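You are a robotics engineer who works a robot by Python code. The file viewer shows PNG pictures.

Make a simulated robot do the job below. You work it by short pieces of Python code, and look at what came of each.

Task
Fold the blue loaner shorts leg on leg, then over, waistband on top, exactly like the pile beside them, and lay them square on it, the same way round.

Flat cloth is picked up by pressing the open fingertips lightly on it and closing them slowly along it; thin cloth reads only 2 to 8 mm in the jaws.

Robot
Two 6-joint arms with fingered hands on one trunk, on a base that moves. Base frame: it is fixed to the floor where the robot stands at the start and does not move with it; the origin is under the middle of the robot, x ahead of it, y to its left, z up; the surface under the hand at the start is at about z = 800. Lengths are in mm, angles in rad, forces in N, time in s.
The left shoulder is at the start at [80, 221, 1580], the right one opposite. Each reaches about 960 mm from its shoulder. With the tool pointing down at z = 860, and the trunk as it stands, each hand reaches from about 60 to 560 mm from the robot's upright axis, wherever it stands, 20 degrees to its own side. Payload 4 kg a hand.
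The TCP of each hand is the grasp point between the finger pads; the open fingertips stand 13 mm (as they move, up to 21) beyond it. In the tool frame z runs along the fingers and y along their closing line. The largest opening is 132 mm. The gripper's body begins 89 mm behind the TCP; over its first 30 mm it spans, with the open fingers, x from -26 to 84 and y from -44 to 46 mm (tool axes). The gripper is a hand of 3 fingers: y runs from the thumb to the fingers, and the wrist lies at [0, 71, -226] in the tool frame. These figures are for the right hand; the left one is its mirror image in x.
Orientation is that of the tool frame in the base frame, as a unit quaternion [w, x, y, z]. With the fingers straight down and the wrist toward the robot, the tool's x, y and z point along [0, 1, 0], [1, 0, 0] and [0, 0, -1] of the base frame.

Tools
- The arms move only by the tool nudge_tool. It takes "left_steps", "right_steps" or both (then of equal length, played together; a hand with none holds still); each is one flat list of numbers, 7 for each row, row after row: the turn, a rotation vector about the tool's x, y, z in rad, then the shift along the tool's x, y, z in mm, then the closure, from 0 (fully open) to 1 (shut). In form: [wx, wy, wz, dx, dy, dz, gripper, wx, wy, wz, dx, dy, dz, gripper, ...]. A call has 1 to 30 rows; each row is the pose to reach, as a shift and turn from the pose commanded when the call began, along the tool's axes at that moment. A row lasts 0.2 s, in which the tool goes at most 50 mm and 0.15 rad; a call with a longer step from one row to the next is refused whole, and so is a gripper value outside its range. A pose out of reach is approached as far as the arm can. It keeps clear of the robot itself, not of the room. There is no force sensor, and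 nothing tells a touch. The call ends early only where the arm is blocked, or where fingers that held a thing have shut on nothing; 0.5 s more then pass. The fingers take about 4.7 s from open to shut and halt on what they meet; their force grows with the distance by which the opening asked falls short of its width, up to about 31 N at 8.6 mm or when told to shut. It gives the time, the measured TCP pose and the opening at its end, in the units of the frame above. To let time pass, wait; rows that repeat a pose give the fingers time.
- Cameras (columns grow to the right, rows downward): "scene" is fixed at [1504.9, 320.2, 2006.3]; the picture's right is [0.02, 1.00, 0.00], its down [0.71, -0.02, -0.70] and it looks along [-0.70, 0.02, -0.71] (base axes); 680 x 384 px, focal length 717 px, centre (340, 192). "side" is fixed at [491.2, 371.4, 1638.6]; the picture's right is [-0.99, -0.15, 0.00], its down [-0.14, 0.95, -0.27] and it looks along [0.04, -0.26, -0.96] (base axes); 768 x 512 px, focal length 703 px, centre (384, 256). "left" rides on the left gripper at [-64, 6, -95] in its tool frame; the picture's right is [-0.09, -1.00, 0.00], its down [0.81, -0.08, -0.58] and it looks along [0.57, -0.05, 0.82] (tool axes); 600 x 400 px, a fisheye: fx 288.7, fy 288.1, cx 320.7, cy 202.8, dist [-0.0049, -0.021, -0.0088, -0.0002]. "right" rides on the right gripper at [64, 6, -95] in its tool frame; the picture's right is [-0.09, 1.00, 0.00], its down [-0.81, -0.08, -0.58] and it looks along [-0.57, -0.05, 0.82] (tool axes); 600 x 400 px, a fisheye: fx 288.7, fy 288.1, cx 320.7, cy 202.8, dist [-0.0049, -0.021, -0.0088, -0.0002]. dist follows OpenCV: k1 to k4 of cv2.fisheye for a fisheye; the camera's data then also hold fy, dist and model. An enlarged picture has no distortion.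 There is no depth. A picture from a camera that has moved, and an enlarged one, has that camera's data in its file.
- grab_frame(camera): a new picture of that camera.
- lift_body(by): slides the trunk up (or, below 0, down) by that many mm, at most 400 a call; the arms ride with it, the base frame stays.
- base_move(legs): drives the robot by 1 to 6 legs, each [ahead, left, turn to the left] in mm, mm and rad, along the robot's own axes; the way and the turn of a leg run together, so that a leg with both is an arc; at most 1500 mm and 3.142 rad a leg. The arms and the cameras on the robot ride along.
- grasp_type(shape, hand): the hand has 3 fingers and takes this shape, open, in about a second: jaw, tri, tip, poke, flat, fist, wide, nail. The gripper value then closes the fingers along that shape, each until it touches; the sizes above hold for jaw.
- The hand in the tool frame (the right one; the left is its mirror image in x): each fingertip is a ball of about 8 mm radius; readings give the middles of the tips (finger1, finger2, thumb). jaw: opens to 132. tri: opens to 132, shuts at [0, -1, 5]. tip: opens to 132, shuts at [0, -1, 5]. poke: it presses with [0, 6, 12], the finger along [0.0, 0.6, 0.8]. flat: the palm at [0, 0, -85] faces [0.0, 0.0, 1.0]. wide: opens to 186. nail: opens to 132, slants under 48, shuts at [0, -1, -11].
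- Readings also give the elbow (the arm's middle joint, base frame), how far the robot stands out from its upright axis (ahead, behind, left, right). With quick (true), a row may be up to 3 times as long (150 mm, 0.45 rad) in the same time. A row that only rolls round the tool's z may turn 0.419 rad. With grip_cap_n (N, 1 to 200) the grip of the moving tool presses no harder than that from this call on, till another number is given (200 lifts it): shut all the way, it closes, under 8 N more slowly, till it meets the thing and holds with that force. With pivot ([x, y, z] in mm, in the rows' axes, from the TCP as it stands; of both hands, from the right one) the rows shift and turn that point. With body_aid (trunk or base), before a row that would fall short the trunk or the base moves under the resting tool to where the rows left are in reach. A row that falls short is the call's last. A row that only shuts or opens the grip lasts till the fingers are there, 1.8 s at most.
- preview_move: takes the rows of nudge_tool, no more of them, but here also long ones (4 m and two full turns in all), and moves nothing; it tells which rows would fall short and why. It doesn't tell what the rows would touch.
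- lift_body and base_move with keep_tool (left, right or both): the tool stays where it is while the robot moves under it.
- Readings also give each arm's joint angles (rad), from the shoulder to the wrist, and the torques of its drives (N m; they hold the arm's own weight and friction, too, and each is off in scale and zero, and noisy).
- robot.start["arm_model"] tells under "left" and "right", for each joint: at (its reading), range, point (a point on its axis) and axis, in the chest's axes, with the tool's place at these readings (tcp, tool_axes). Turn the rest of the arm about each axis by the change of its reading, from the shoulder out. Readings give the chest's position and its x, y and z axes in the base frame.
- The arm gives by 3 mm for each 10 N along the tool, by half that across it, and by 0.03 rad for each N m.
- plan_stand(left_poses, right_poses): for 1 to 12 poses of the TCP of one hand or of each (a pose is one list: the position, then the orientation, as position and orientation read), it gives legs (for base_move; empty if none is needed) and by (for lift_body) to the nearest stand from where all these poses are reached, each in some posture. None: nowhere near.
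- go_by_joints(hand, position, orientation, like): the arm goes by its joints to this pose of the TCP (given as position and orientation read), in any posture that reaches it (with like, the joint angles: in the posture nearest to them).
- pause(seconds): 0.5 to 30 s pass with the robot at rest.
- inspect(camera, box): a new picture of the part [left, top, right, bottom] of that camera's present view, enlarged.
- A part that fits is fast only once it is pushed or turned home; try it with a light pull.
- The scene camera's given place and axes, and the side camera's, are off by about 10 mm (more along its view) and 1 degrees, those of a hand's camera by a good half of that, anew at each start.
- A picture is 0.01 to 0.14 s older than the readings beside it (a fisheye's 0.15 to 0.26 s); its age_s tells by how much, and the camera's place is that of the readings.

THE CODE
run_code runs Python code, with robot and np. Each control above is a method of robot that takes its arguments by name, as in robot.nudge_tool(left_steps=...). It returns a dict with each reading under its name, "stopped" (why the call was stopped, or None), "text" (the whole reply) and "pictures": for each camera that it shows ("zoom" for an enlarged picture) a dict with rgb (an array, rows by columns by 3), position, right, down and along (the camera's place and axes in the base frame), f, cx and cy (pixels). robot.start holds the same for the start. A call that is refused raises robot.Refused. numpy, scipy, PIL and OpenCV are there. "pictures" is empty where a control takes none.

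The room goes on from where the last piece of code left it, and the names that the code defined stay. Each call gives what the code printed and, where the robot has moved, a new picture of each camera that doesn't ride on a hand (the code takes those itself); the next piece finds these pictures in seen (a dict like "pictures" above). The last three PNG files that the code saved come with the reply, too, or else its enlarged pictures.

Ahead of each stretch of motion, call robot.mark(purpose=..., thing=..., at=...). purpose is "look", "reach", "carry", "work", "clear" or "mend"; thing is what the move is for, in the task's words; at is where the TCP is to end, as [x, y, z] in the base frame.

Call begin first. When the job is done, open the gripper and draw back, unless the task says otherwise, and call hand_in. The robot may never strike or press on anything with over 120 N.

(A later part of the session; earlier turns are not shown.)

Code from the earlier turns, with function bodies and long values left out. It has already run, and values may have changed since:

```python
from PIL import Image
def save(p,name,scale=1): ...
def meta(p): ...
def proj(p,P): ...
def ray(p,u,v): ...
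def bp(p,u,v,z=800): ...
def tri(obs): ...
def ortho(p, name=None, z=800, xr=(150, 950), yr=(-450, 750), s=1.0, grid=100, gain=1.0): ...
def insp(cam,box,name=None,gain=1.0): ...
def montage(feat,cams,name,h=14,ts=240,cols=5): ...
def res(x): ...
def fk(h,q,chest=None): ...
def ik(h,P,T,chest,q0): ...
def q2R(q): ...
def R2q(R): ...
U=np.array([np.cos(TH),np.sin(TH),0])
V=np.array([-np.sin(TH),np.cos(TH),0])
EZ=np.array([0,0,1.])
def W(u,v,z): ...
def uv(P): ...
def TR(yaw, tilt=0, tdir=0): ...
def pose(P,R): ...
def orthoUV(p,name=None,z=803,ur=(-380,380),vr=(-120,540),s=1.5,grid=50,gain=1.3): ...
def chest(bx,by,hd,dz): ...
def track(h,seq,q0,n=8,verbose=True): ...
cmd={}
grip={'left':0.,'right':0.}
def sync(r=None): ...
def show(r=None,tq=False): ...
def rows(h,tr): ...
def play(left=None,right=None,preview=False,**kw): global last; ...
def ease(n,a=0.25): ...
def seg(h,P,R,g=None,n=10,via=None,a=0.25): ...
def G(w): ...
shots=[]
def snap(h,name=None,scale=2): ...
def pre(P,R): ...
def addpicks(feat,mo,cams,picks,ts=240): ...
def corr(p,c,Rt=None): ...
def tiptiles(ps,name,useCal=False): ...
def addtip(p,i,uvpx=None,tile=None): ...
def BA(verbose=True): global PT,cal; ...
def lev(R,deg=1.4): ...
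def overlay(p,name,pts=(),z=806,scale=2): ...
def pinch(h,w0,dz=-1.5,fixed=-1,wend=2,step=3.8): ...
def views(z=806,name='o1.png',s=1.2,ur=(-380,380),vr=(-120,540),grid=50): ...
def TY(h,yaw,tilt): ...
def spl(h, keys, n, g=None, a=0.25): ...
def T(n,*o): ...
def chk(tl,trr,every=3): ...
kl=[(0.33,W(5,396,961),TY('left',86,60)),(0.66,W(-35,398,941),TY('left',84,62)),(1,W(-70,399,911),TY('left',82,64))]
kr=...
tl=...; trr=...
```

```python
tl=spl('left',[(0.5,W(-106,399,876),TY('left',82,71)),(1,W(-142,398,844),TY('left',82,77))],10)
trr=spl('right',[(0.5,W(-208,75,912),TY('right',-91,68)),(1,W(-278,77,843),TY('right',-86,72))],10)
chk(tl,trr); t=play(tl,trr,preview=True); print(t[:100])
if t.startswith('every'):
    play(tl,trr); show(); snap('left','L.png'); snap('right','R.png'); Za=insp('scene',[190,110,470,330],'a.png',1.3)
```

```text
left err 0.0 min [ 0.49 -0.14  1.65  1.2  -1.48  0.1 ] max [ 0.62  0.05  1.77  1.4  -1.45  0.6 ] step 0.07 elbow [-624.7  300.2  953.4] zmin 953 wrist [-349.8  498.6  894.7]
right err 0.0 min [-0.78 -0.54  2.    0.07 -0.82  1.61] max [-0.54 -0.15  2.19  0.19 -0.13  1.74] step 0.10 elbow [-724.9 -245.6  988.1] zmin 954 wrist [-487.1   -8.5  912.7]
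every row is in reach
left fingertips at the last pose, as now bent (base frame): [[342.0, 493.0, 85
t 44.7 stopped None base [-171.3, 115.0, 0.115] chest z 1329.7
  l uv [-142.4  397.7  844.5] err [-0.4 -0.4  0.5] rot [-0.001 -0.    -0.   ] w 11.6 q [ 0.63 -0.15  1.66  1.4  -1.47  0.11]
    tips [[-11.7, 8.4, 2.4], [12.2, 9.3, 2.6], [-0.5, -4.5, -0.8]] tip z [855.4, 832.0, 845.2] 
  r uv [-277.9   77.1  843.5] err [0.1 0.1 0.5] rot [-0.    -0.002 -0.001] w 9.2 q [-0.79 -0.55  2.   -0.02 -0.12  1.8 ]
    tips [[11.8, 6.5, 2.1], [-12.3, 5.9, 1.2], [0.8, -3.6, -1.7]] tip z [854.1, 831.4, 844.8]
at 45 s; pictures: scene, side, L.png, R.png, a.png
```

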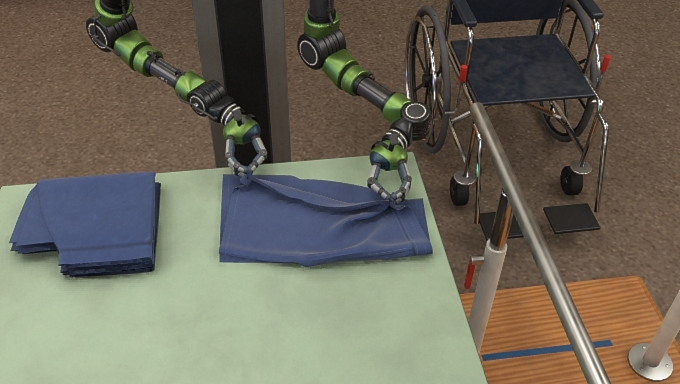

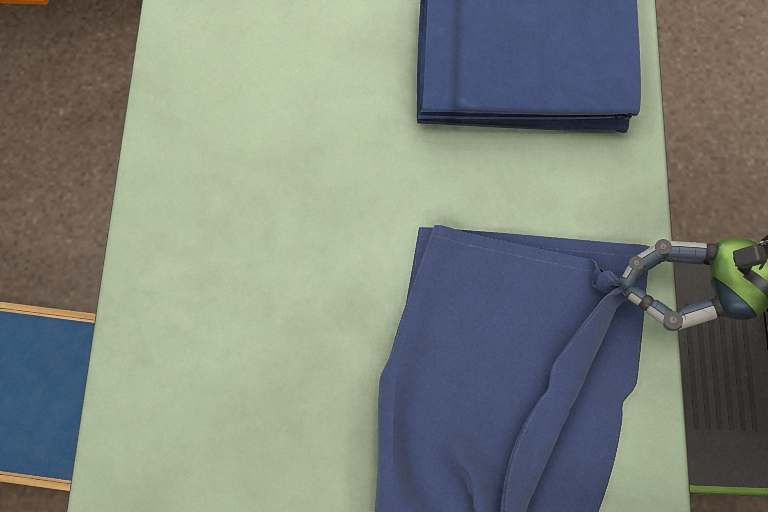

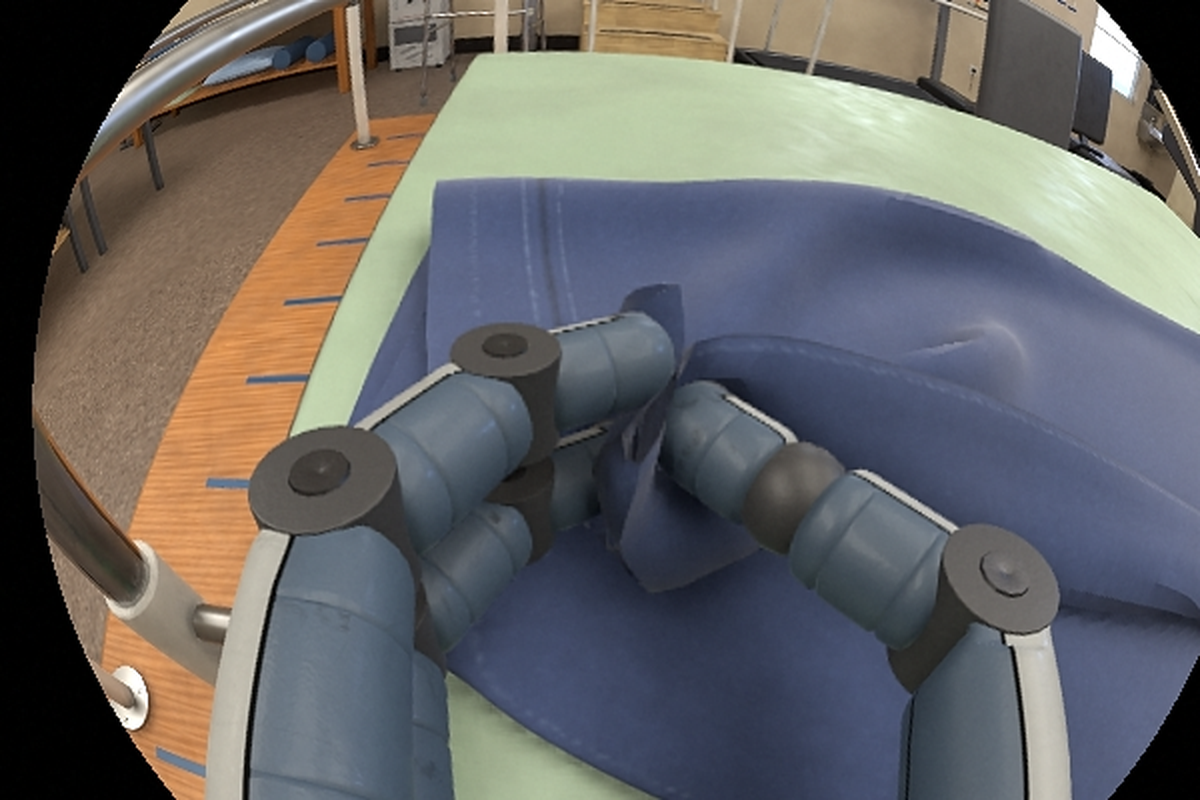

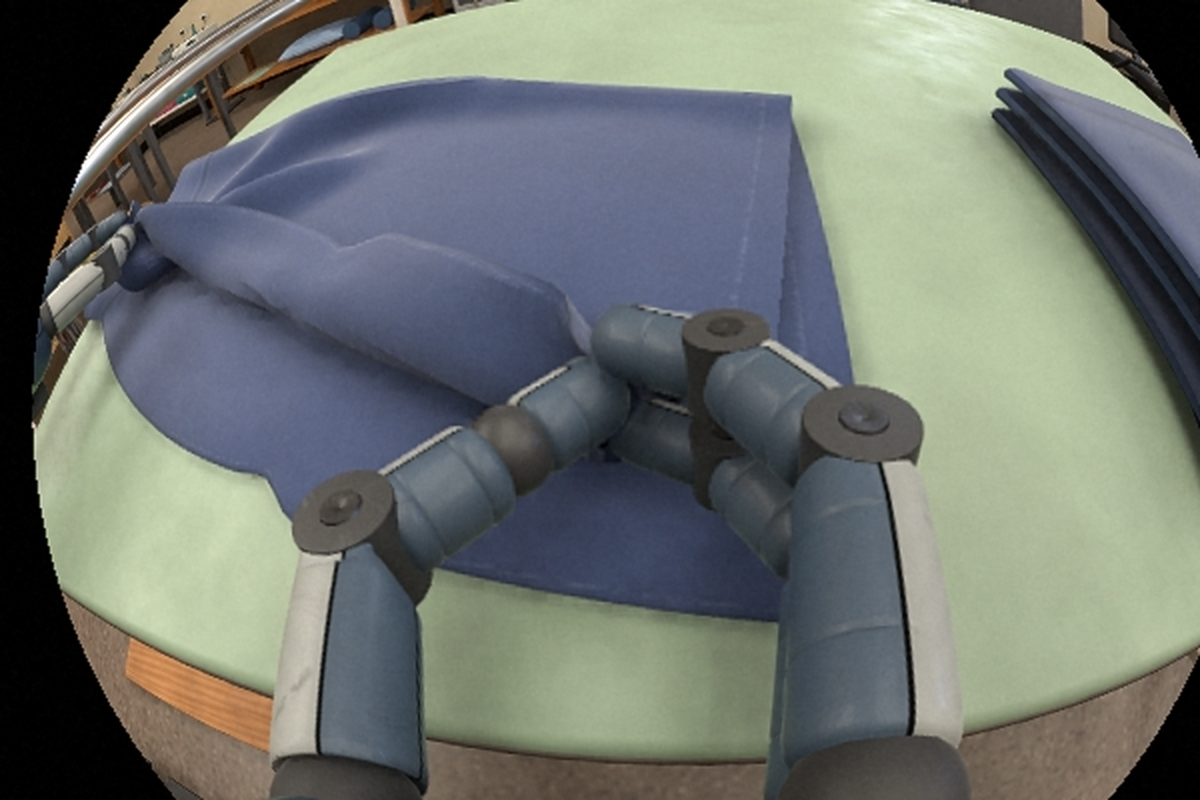

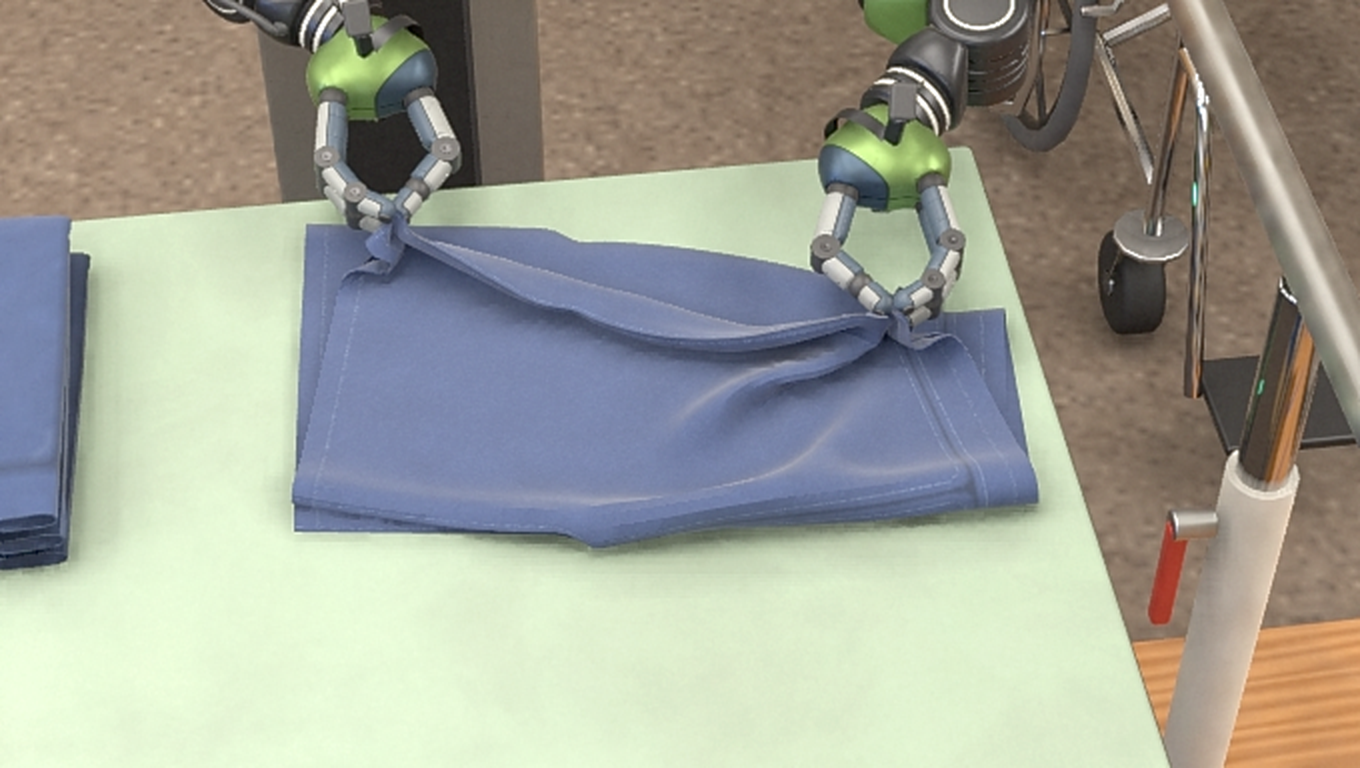

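```python
def opening(h,w0,w1,n,shift,fixed=-1):
    P0,R=cmd[h]; out=[]
    for k in range(1,n+1):
        w=w0+(w1-w0)*k/n; out.append((P0+shift*k/n-fixed*R[:,1]*(w-w0)/2,R,G(w)))
    return out
def chain(h,first,fn):
    c0=cmd[h]; g0=grip[h]; cmd[h]=first[-1][:2]; grip[h]=first[-1][2]; t=fn(); cmd[h]=c0; grip[h]=g0; return first+t
ol=opening('left',12,62,9,8*U); orr=opening('right',12,62,9,6*U)
tl=chain('left',ol,lambda: spl('left',[(0.5,W(-205,424,850),TY('left',84,70)),(1,W(-240,424,915),TY('left',88,52))],10))
trr=chain('right',orr,lambda: spl('right',[(0.5,W(-335,52,858),TY('right',-86,58)),(1,W(-345,52,925),TY('right',-86,40))],10))
chk(tl,trr); t=play(tl,trr,preview=True); print(t[:300])
```

```text
left err 0.0 min [ 0.63 -0.27  1.58  1.13 -1.8   0.1 ] max [ 0.8  -0.07  2.21  1.4  -1.47  0.8 ] step 0.16 elbow [-652.3  271.1  957. ] zmin 953 wrist [-415.1  500.9 1053.8]
right err 0.0 min [-0.83 -0.68  2.    0.02 -1.1   0.86] max [-0.64 -0.54  2.54  0.89 -0.13  1.92] step 0.41 elbow [-737.6 -235.   988.7] zmin 988 wrist [-484.8  -28.6 1097.8]
every row is in reach
left fingertips at the last pose, as now bent (base frame): [[245.0, 508.0, 923.0], [230.0, 508.0, 904.0], [235.0, 494.0, 916.0]]
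right fingertips at the last pose, as now bent (base frame): [[187.0, 113.0, 931.0], [169.0, 110.0, 915.0], [174.0, 121.0, 926.0]]
at 45 s; pictures: scene, side
```

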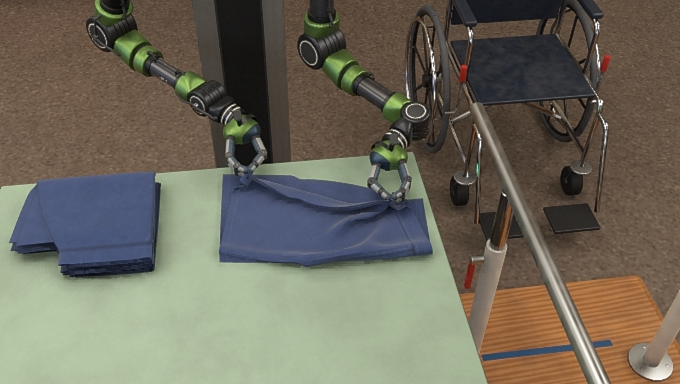

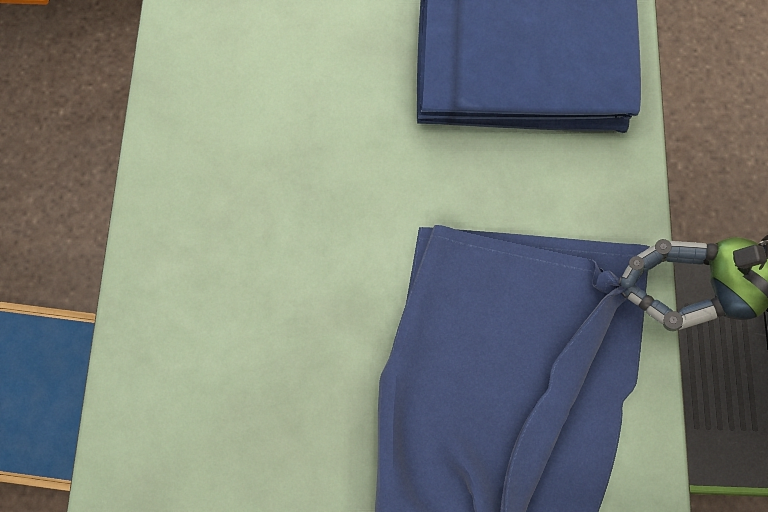

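```python
tl=chain('left',ol,lambda: seg('left',W(-215,424,852),TY('left',84,68),n=7))
trr=chain('right',orr,lambda: seg('right',W(-345,52,866),TY('right',-86,54),n=7))
chk(tl,trr)
robot.mark(purpose='clear',thing='far leg of the blue loaner shorts',at=[float(a) for a in trr[-1][0]])
play(tl,trr); show(); snap('left','L.png'); snap('right','R.png'); Za=insp('scene',[190,110,470,330],'a.png',1.3)
```

```text
left err 0.0 min [ 0.63 -0.25  1.58  1.28 -1.66  0.1 ] max [ 0.81 -0.07  1.87  1.4  -1.47  0.28] step 0.06 elbow [-652.7  267.7  957.4] zmin 953 wrist [-415.6  516.2  936.4]
right err 0.0 min [-0.84 -0.68  2.    0.05 -0.53  0.86] max [-0.64 -0.54  2.32  0.89 -0.13  1.95] step 0.31 elbow [-750.7 -288.1 1014.6] zmin 988 wrist [-522.2  -31.2  998.6]
t 49.0 stopped None base [-171.4, 115.0, 0.115] chest z 1329.7
  l uv [-215.5  424.1  852.5] err [-0.5  0.   0.5] rot [ 0.003 -0.004 -0.   ] w 61.7 q [ 0.82 -0.26  1.88  1.29 -1.67  0.27]
    tips [[-12.4, 38.9, 5.1], [12.3, 39.2, 5.6], [-0.3, -40.3, 3.6]] tip z [862.2, 839.1, 851.3] 
  r uv [-345.2   51.6  866.2] err [-0.2 -0.4  0.2] rot [ 0.004 -0.002 -0.002] w 61.1 q [-0.86 -0.7   2.32  0.01 -0.52  1.99]
    tips [[12.0, 37.3, 6.1], [-12.5, 38.6, 5.5], [0.1, -39.7, 4.7]] tip z [872.2, 852.7, 863.7]
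at 49 s; pictures: scene, side, L.png, R.png, a.png
```

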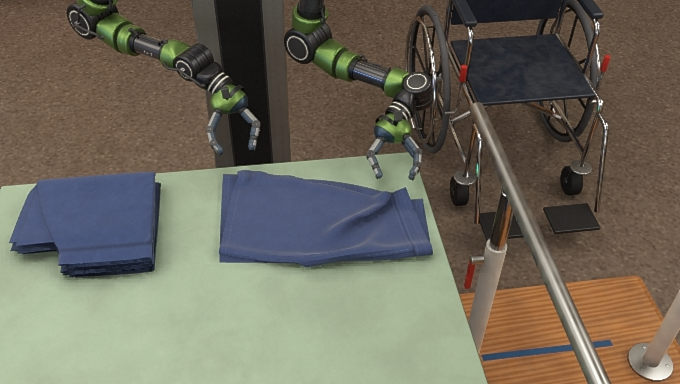

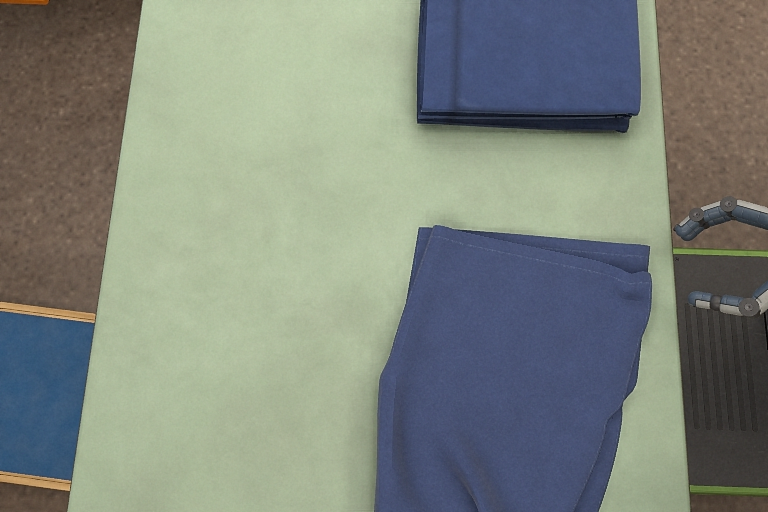

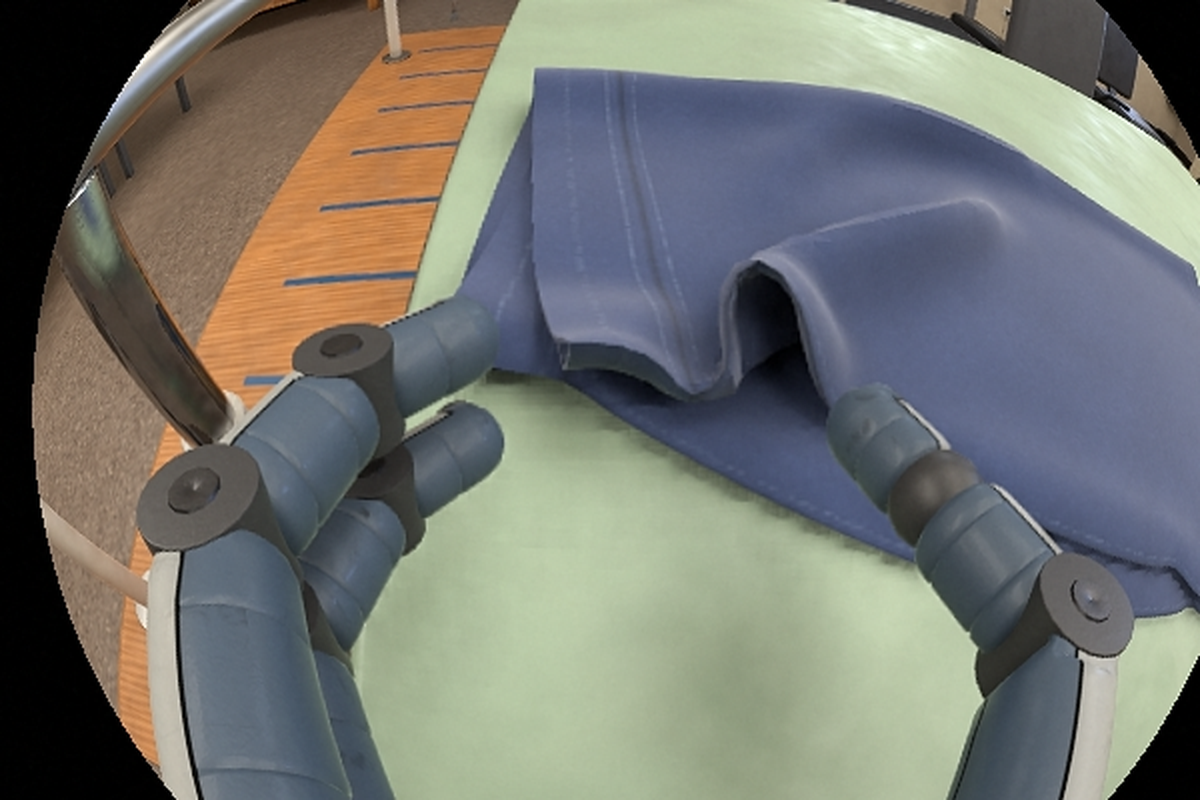

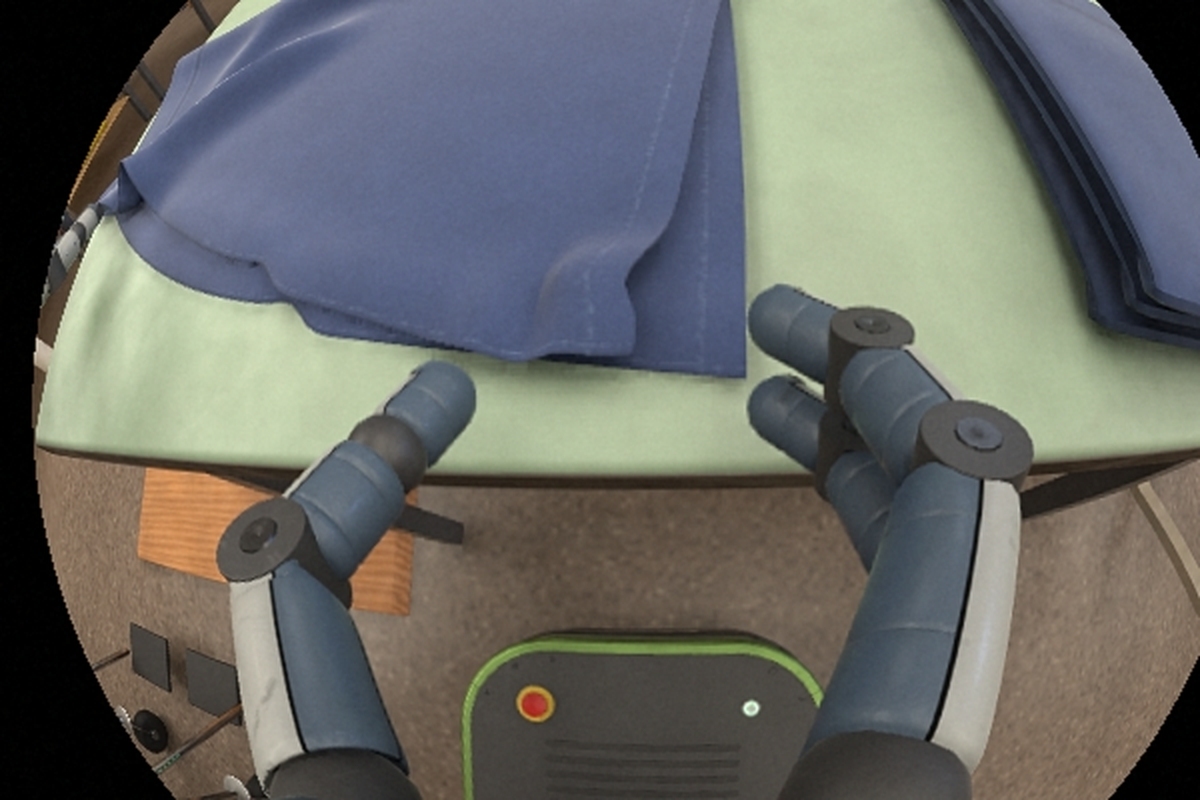

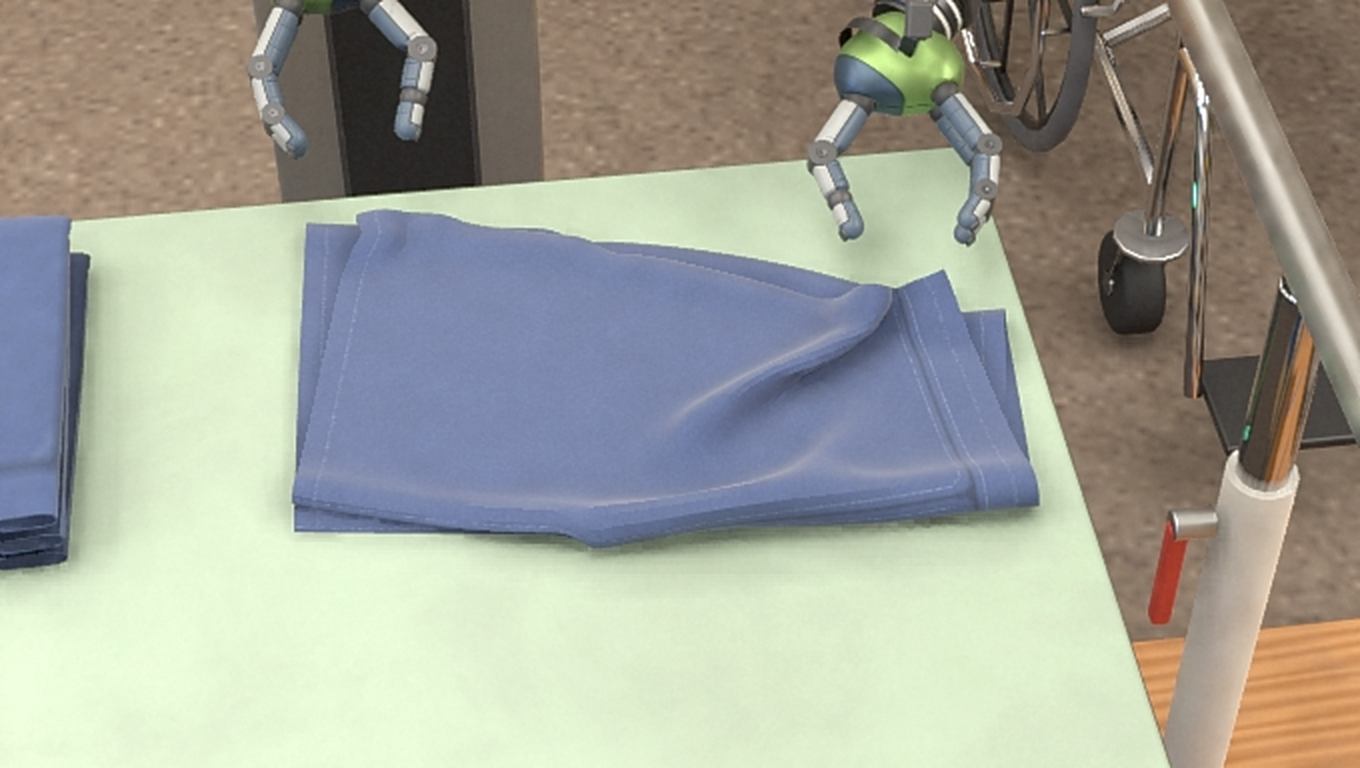

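```python
Zq=corr(Za,'scene'); Lq=corr(shots[-2],'left'); Rq=corr(shots[-1],'right'); Dc=corr(seen['side'],'side')
T('top waist corner',(Zq,944/2,270/2),(Lq,566/2,343/2))
T('top band lower',(Zq,897/2,291/2),(Lq,695/2,392/2))
T('ridge',(Zq,878/2,287/2),(Lq,760/2,258/2))
T('ridge apex',(Zq,675/2,420/2),(Lq,990/2,203/2))
T('fold top',(Zq,1034/2,478/2),(Lq,535/2,69/2))
T('top hem corner',(Zq,358/2,214/2),(Rq,633/2,354/2),(Dc,651,273))
T('D',(Zq,306/2,224/2),(Rq,746/2,378/2),(Dc,650,246))
T('B',(Zq,293/2,499/2),(Dc,433,226))
print('G',uv(bp(Zq,1004/2,310/2,809)))
a=orthoUV(Zq,z=814,s=1.7,ur=(-360,80),vr=(-40,510),grid=25); b=orthoUV(Dc,z=814,s=1.7,ur=(-360,80),vr=(-40,350),grid=25); Image.fromarray(np.hstack([a,b])).save('o1.png')
```

```text
top waist corner [-184.3  442.7  836.1] [np.float64(0.2), np.float64(0.3)]
top band lower [-185.9  410.8  818.7] [np.float64(0.7), np.float64(0.7)]
ridge [-163.8  393.7  845.7] [np.float64(1.2), np.float64(1.2)]
ridge apex [-80.1 249.  822. ] [np.float64(4.4), np.float64(4.4)]
fold top [ -2.4 463.6 826. ] [np.float64(0.4), np.float64(0.4)]
top hem corner [-314.9   51.1  814.6] [np.float64(0.8), np.float64(1.1), np.float64(1.2)]
D [-319.7   14.4  804.6] [np.float64(0.9), np.float64(1.6), np.float64(1.2)]
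B [-53.5   0.5 815.4] [np.float64(0.4), np.float64(0.4)]
G [-167.8  483.   809. ]
at 49 s; pictures: o1.png
```

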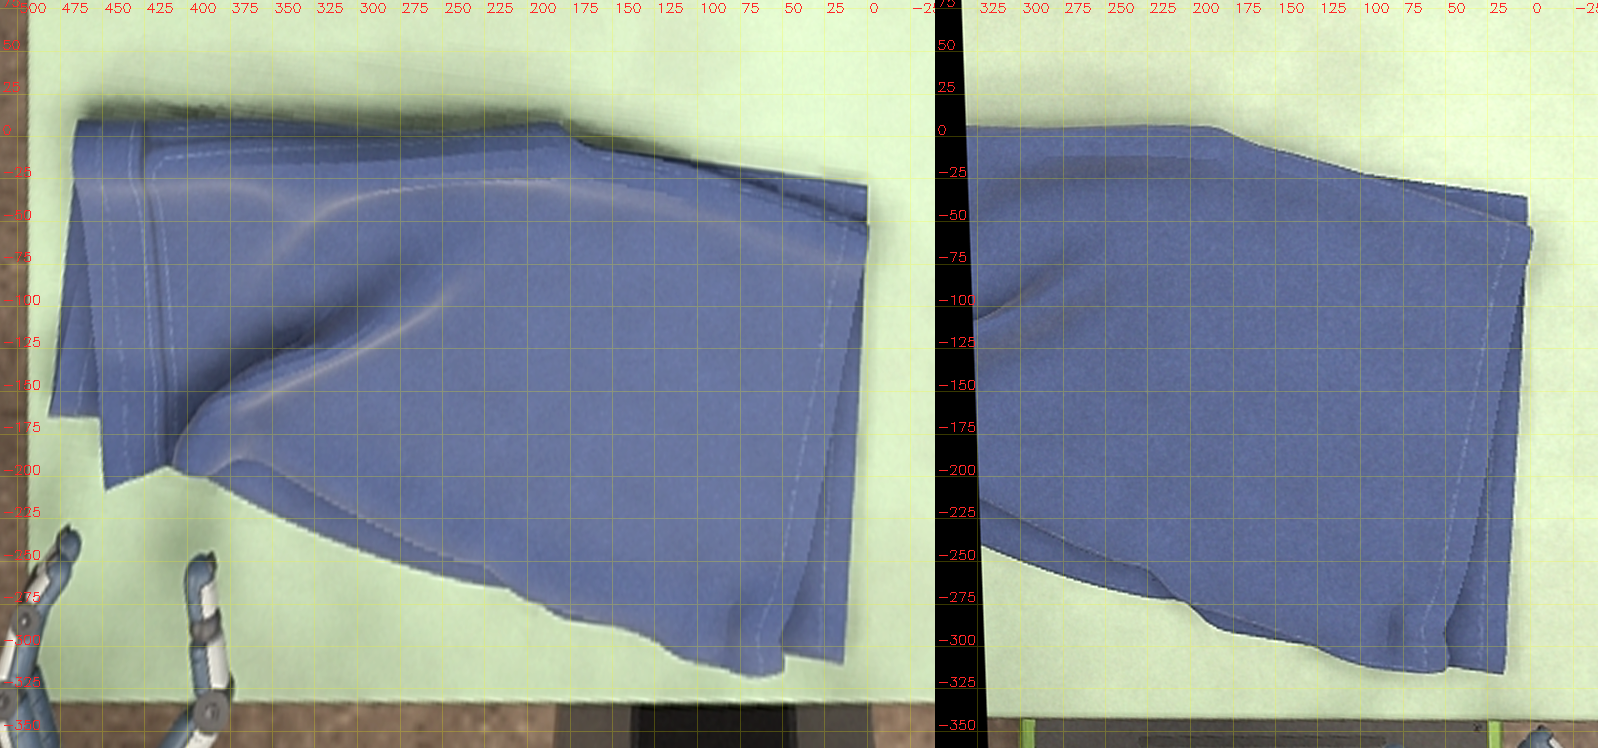

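```python
RL=TY('left',88,22); RR=TY('right',-90,22)
tipL=np.array([12,16.5,5.]); tipR=np.array([-12,16.5,5.])
def tcp(P,R,t): return P-R@t
PL=tcp(W(-143,436,814),RL,tipL); PR=tcp(W(-280,98,814),RR,tipR)
tl=spl('left',[(0.35,W(-185,422,872),TY('left',86,48)),(0.7,PL+32*EZ,TY('left',88,26)),(1,PL,RL)],14)
trr=spl('right',[(0.35,W(-312,80,868),TY('right',-88,40)),(0.7,PR+30*EZ,TY('right',-90,24)),(1,PR,RR)],14)
ws=np.r_[np.linspace(62,15,11)[1:],[15]*4]
tl=[(p,r,G(w)) for (p,r,g),w in zip(tl,ws)]; trr=[(p,r,G(w)) for (p,r,g),w in zip(trr,ws)]
chk(tl,trr); t=play(tl,trr,preview=True); print(t[:100])
if t.startswith('every'):
    robot.mark(purpose='mend',thing='smooth the top leg of the shorts',at=[float(a) for a in PL])
    play(tl,trr); show(tq=True); snap('left','L.png'); snap('right','R.png'); Za=insp('scene',[190,110,470,330],'a.png',1.3)
```

```text
left err 0.0 min [ 0.43 -0.25  1.7   0.81 -1.83  0.3 ] max [ 0.8   0.17  2.    1.27 -1.66  1.2 ] step 0.14 elbow [-522.8  350.5  967.4] zmin 953 wrist [-216.3  492.9 1032.2]
right err 0.0 min [-0.83 -0.67  2.07  0.07 -1.28  1.92] max [-0.6  -0.16  2.33  0.4  -0.55  2.06] step 0.12 elbow [-631.4 -146.1  953.6] zmin 954 wrist [-355.3   43.8 1032.3]
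every row is in reach
left fingertips at the last pose, as now bent (base frame): [[351.0, 547.0, 82
t 52.2 stopped None base [-171.4, 115.0, 0.115] chest z 1329.7
  l uv [-134.6  419.9  823.5] err [-0.4  0.7  0.4] rot [ 0.003 -0.    -0.004] w 16.5 q [ 0.44  0.16  1.72  0.81 -1.83  1.19]
    tips [[-11.5, 15.3, 4.5], [11.4, 14.9, 4.9], [-0.4, -16.7, 3.5]] tip z [823.7, 814.7, 820.4] ('tq', [-0.67, 12.37, 0.28, 7.11, 0.39, 0.01, -0.13])
  r uv [-270.5  114.6  823.2] err [0.2 0.2 0.1] rot [ 0.003 -0.005  0.002] w 14.5 q [-0.61 -0.18  2.09  0.39 -1.23  2.04]
    tips [[12.2, 14.7, 4.5], [-11.5, 15.0, 4.6], [-0.4, -15.9, 3.8]] tip z [823.6, 814.5, 819.6] ('tq', [1.31, 7.51, -0.92, 7.24, 0.4, 0.44, -0.19])
at 52 s; pictures: scene, side, L.png, R.png, a.png
```

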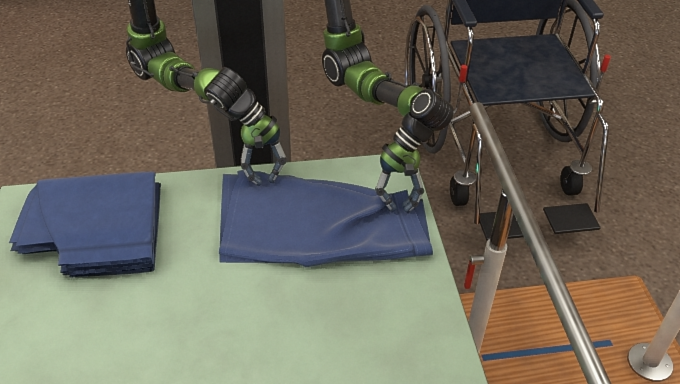

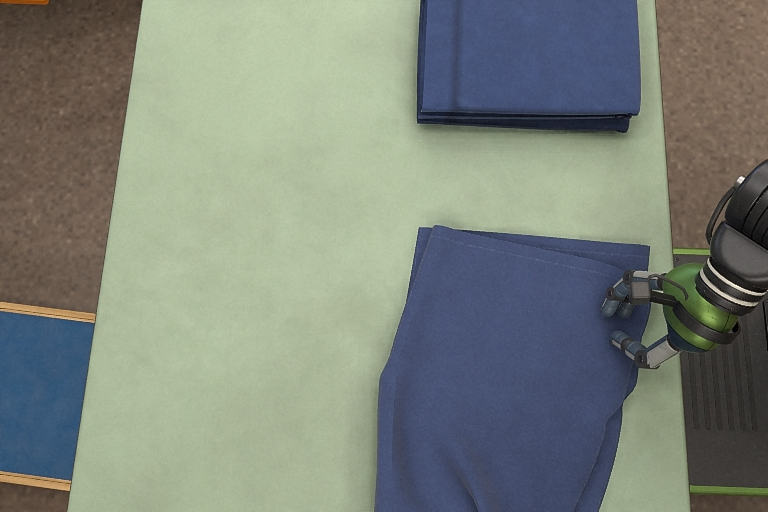

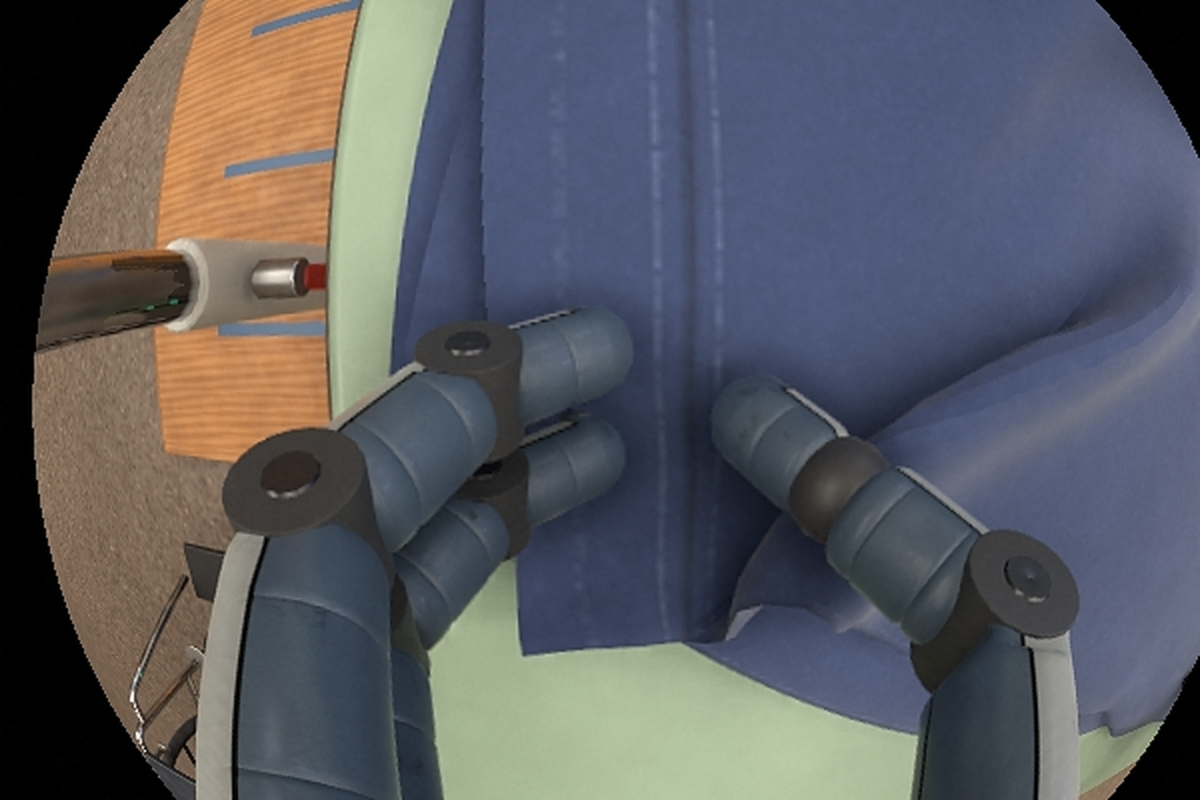

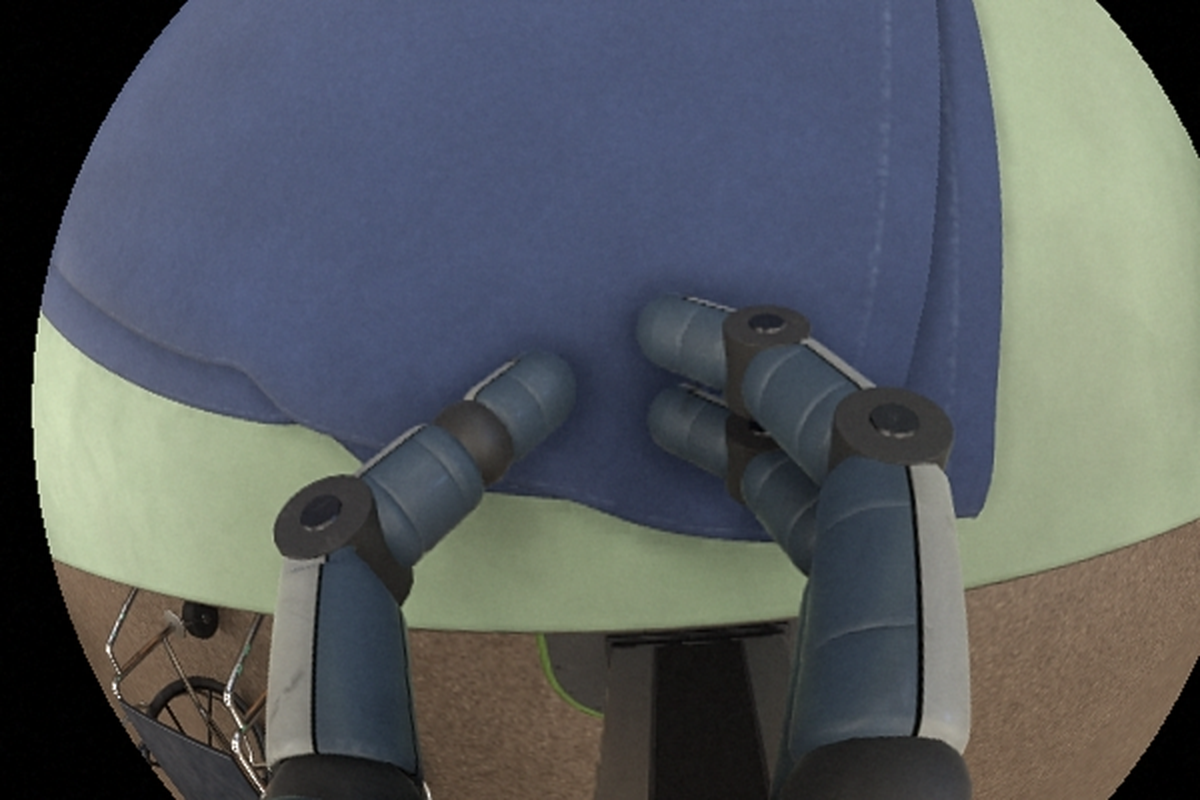

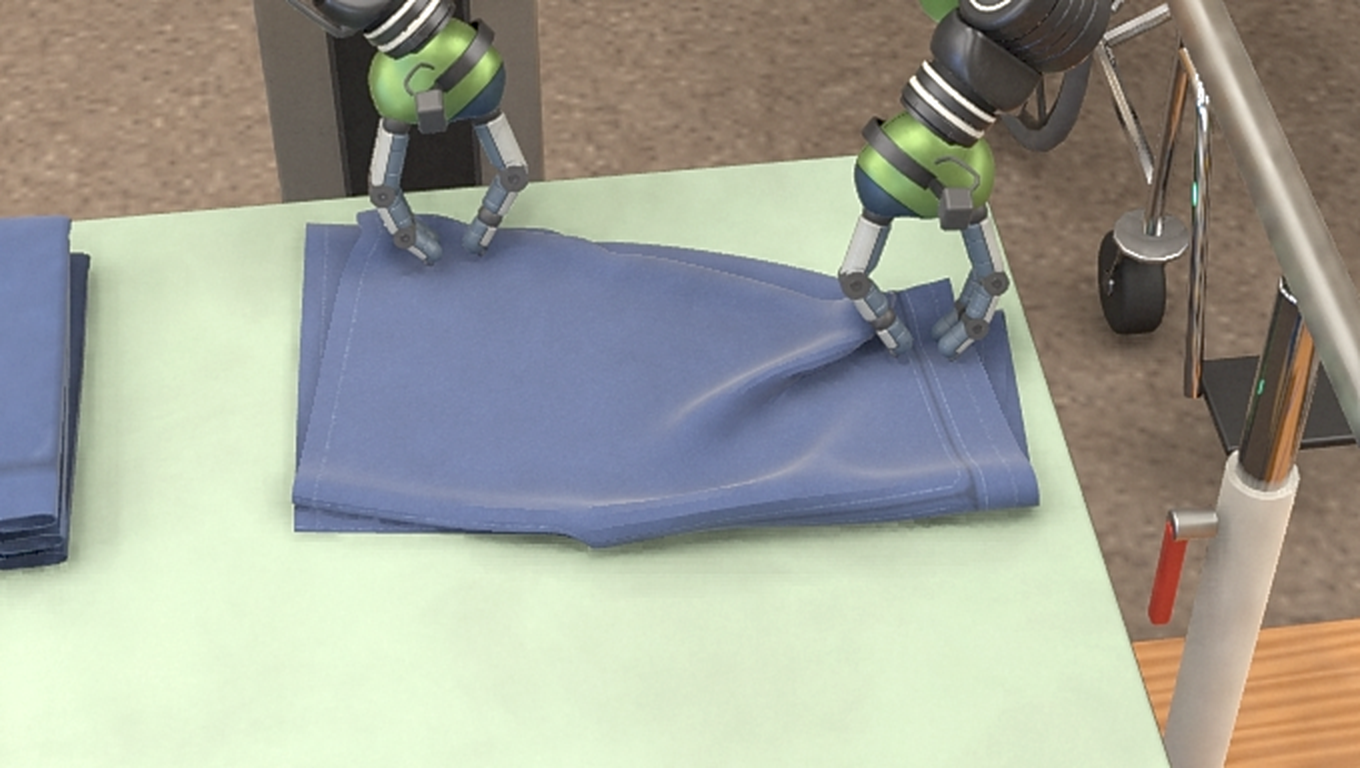

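```python
def stroke(h,d,n,dz=0):
    P0,R=cmd[h]; out=[(P0+dz*EZ,R,grip[h])] if dz else []
    return out+[(P0+dz*EZ+d*s,R,grip[h]) for s in ease(n)]
play(stroke('left',7*U+15*V,5,-1.8),stroke('right',1*U-16*V,5,-1.8)); show(tq=True); snap('left','L.png'); snap('right','R.png'); Za=insp('scene',[190,110,470,330],'a.png',1.3)
```

```text
t 53.9 stopped None base [-171.4, 115.0, 0.115] chest z 1329.7
  l uv [-127.7  433.7  822.7] err [-0.4 -0.6  1.4] rot [ 0.004 -0.    -0.001] w 16.5 q [ 0.46  0.19  1.68  0.81 -1.83  1.17]
    tips [[-11.5, 15.3, 4.5], [12.0, 14.6, 5.2], [-0.4, -16.7, 3.5]] tip z [822.9, 813.4, 819.5] ('tq', [0.54, 13.23, -0.08, 6.44, -0.23, 0.14, -0.03])
  r uv [-269.7   98.9  822.3] err [0.  0.4 1. ] rot [ 0.002 -0.005 -0.   ] w 14.5 q [-0.56 -0.2   2.1   0.42 -1.24  1.99]
    tips [[12.2, 14.7, 4.5], [-11.5, 15.0, 4.6], [0.8, -16.4, 4.2]] tip z [822.8, 813.7, 818.7] ('tq', [1.3, 5.54, -1.18, 7.19, -0.03, -0.04, -0.12])
at 54 s; pictures: scene, side, L.png, R.png, a.png
```

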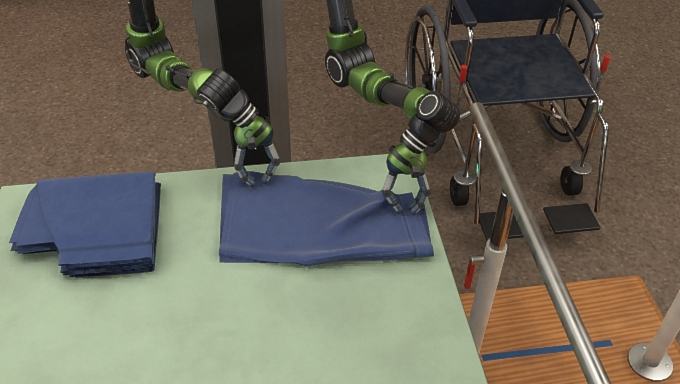

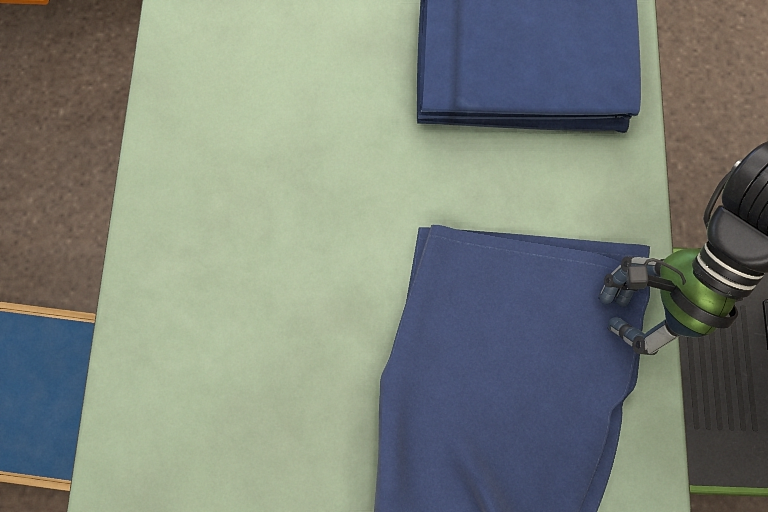

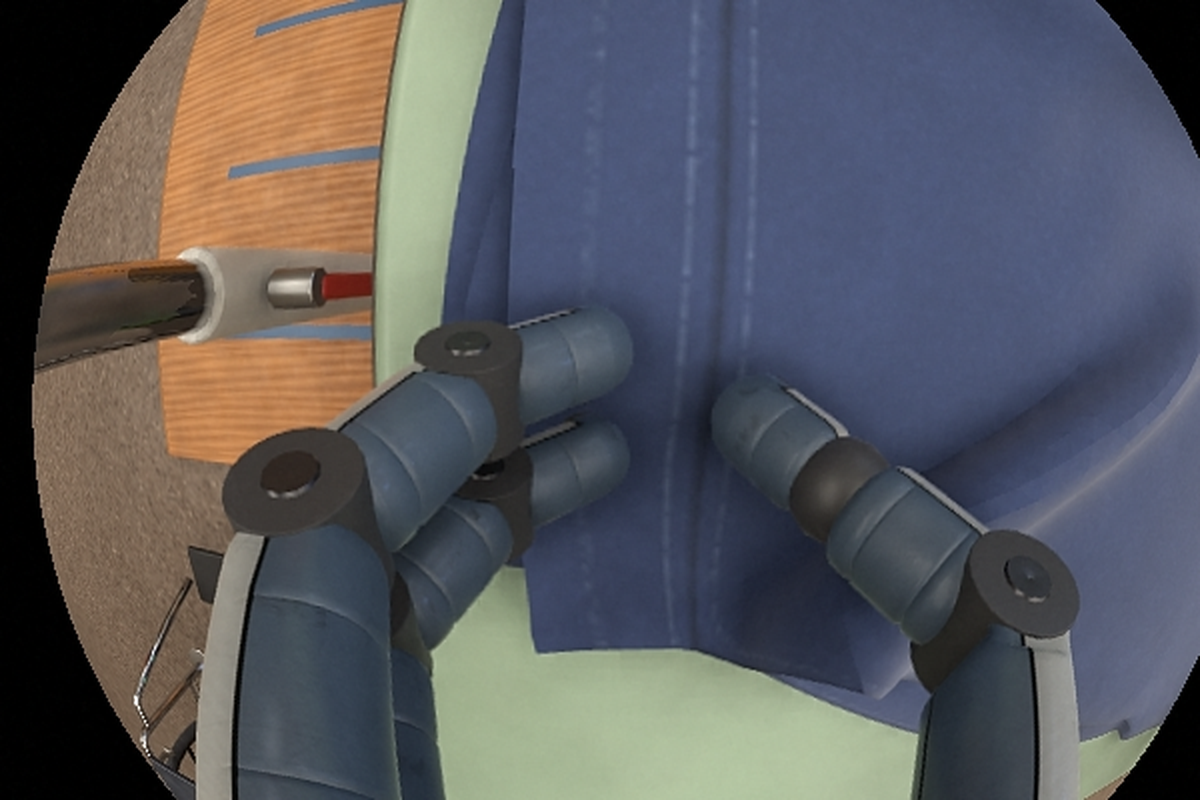

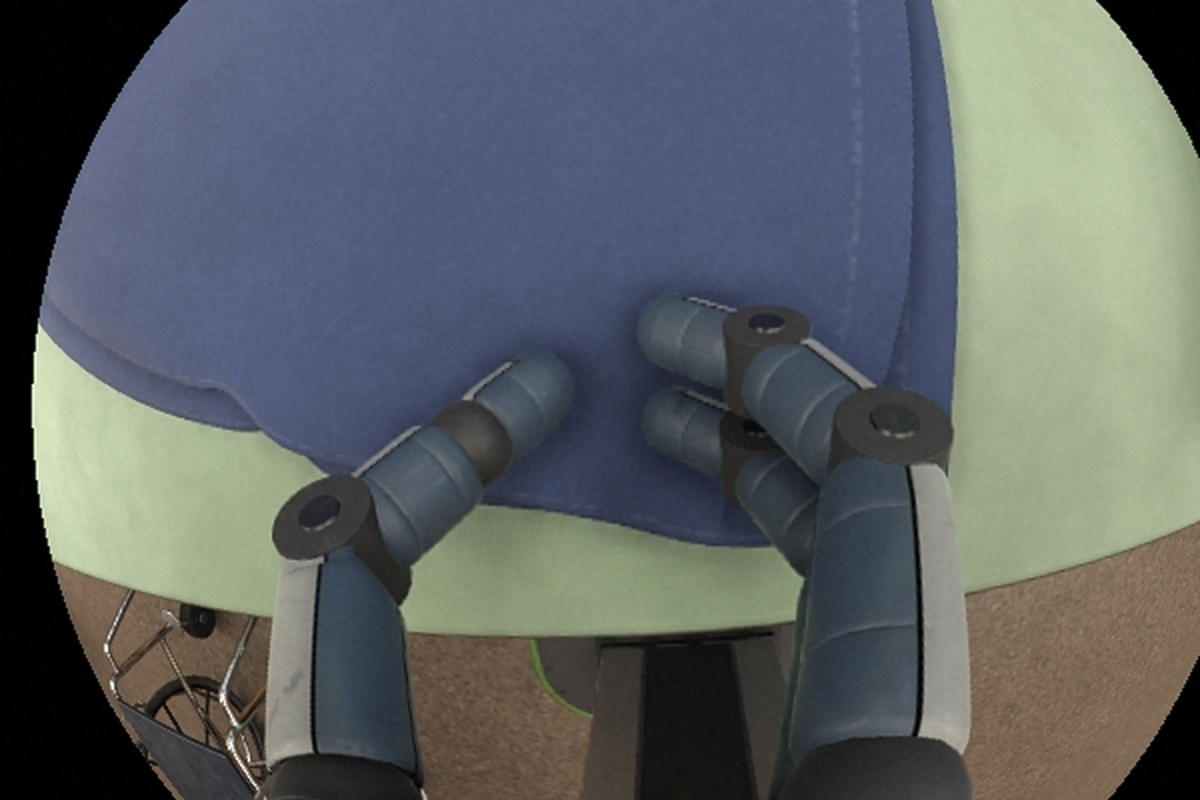

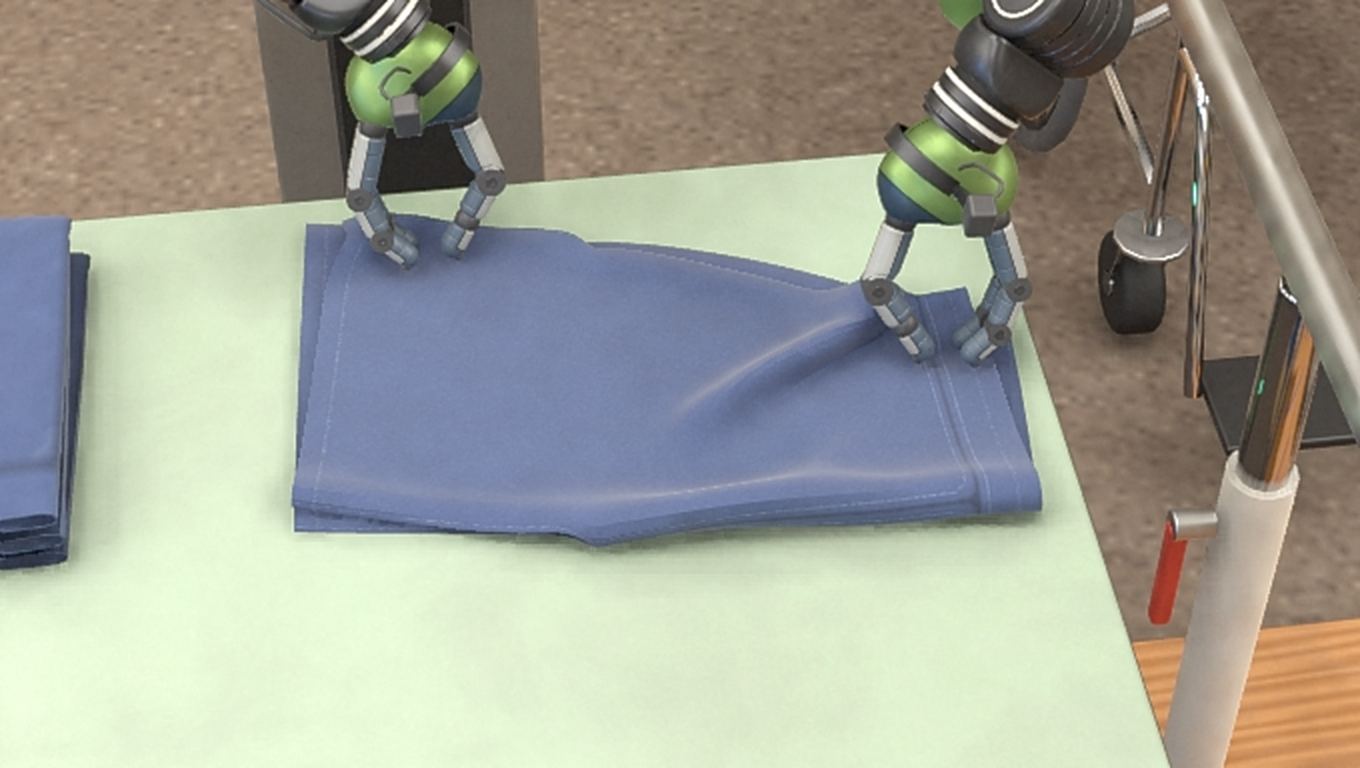

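```python
play(stroke('left',17*U+27*V,8),stroke('right',2*U-34*V,8)); show(); snap('left','L.png'); snap('right','R.png'); Za=insp('scene',[190,110,470,330],'a.png',1.3)
```

```text
t 56.2 stopped None base [-171.3, 115.0, 0.115] chest z 1329.7
  l uv [-110.8  461.8  821.8] err [-0.5  0.5  0.5] rot [ 0.001 -0.001 -0.004] w 16.8 q [ 0.49  0.26  1.58  0.81 -1.84  1.12]
    tips [[-11.5, 15.3, 4.5], [12.4, 18.9, 6.2], [-0.4, -18.1, 3.1]] tip z [822.0, 811.4, 819.1] 
  r uv [-267.8   66.1  822.2] err [-0.2  1.6  0.9] rot [ 0.002 -0.005 -0.   ] w 14.5 q [-0.46 -0.24  2.14  0.49 -1.28  1.9 ]
    tips [[12.2, 14.7, 4.5], [-11.5, 15.0, 4.6], [0.8, -16.4, 4.2]] tip z [822.7, 813.6, 818.6]
at 57 s; pictures: scene, side, L.png, R.png, a.png
```

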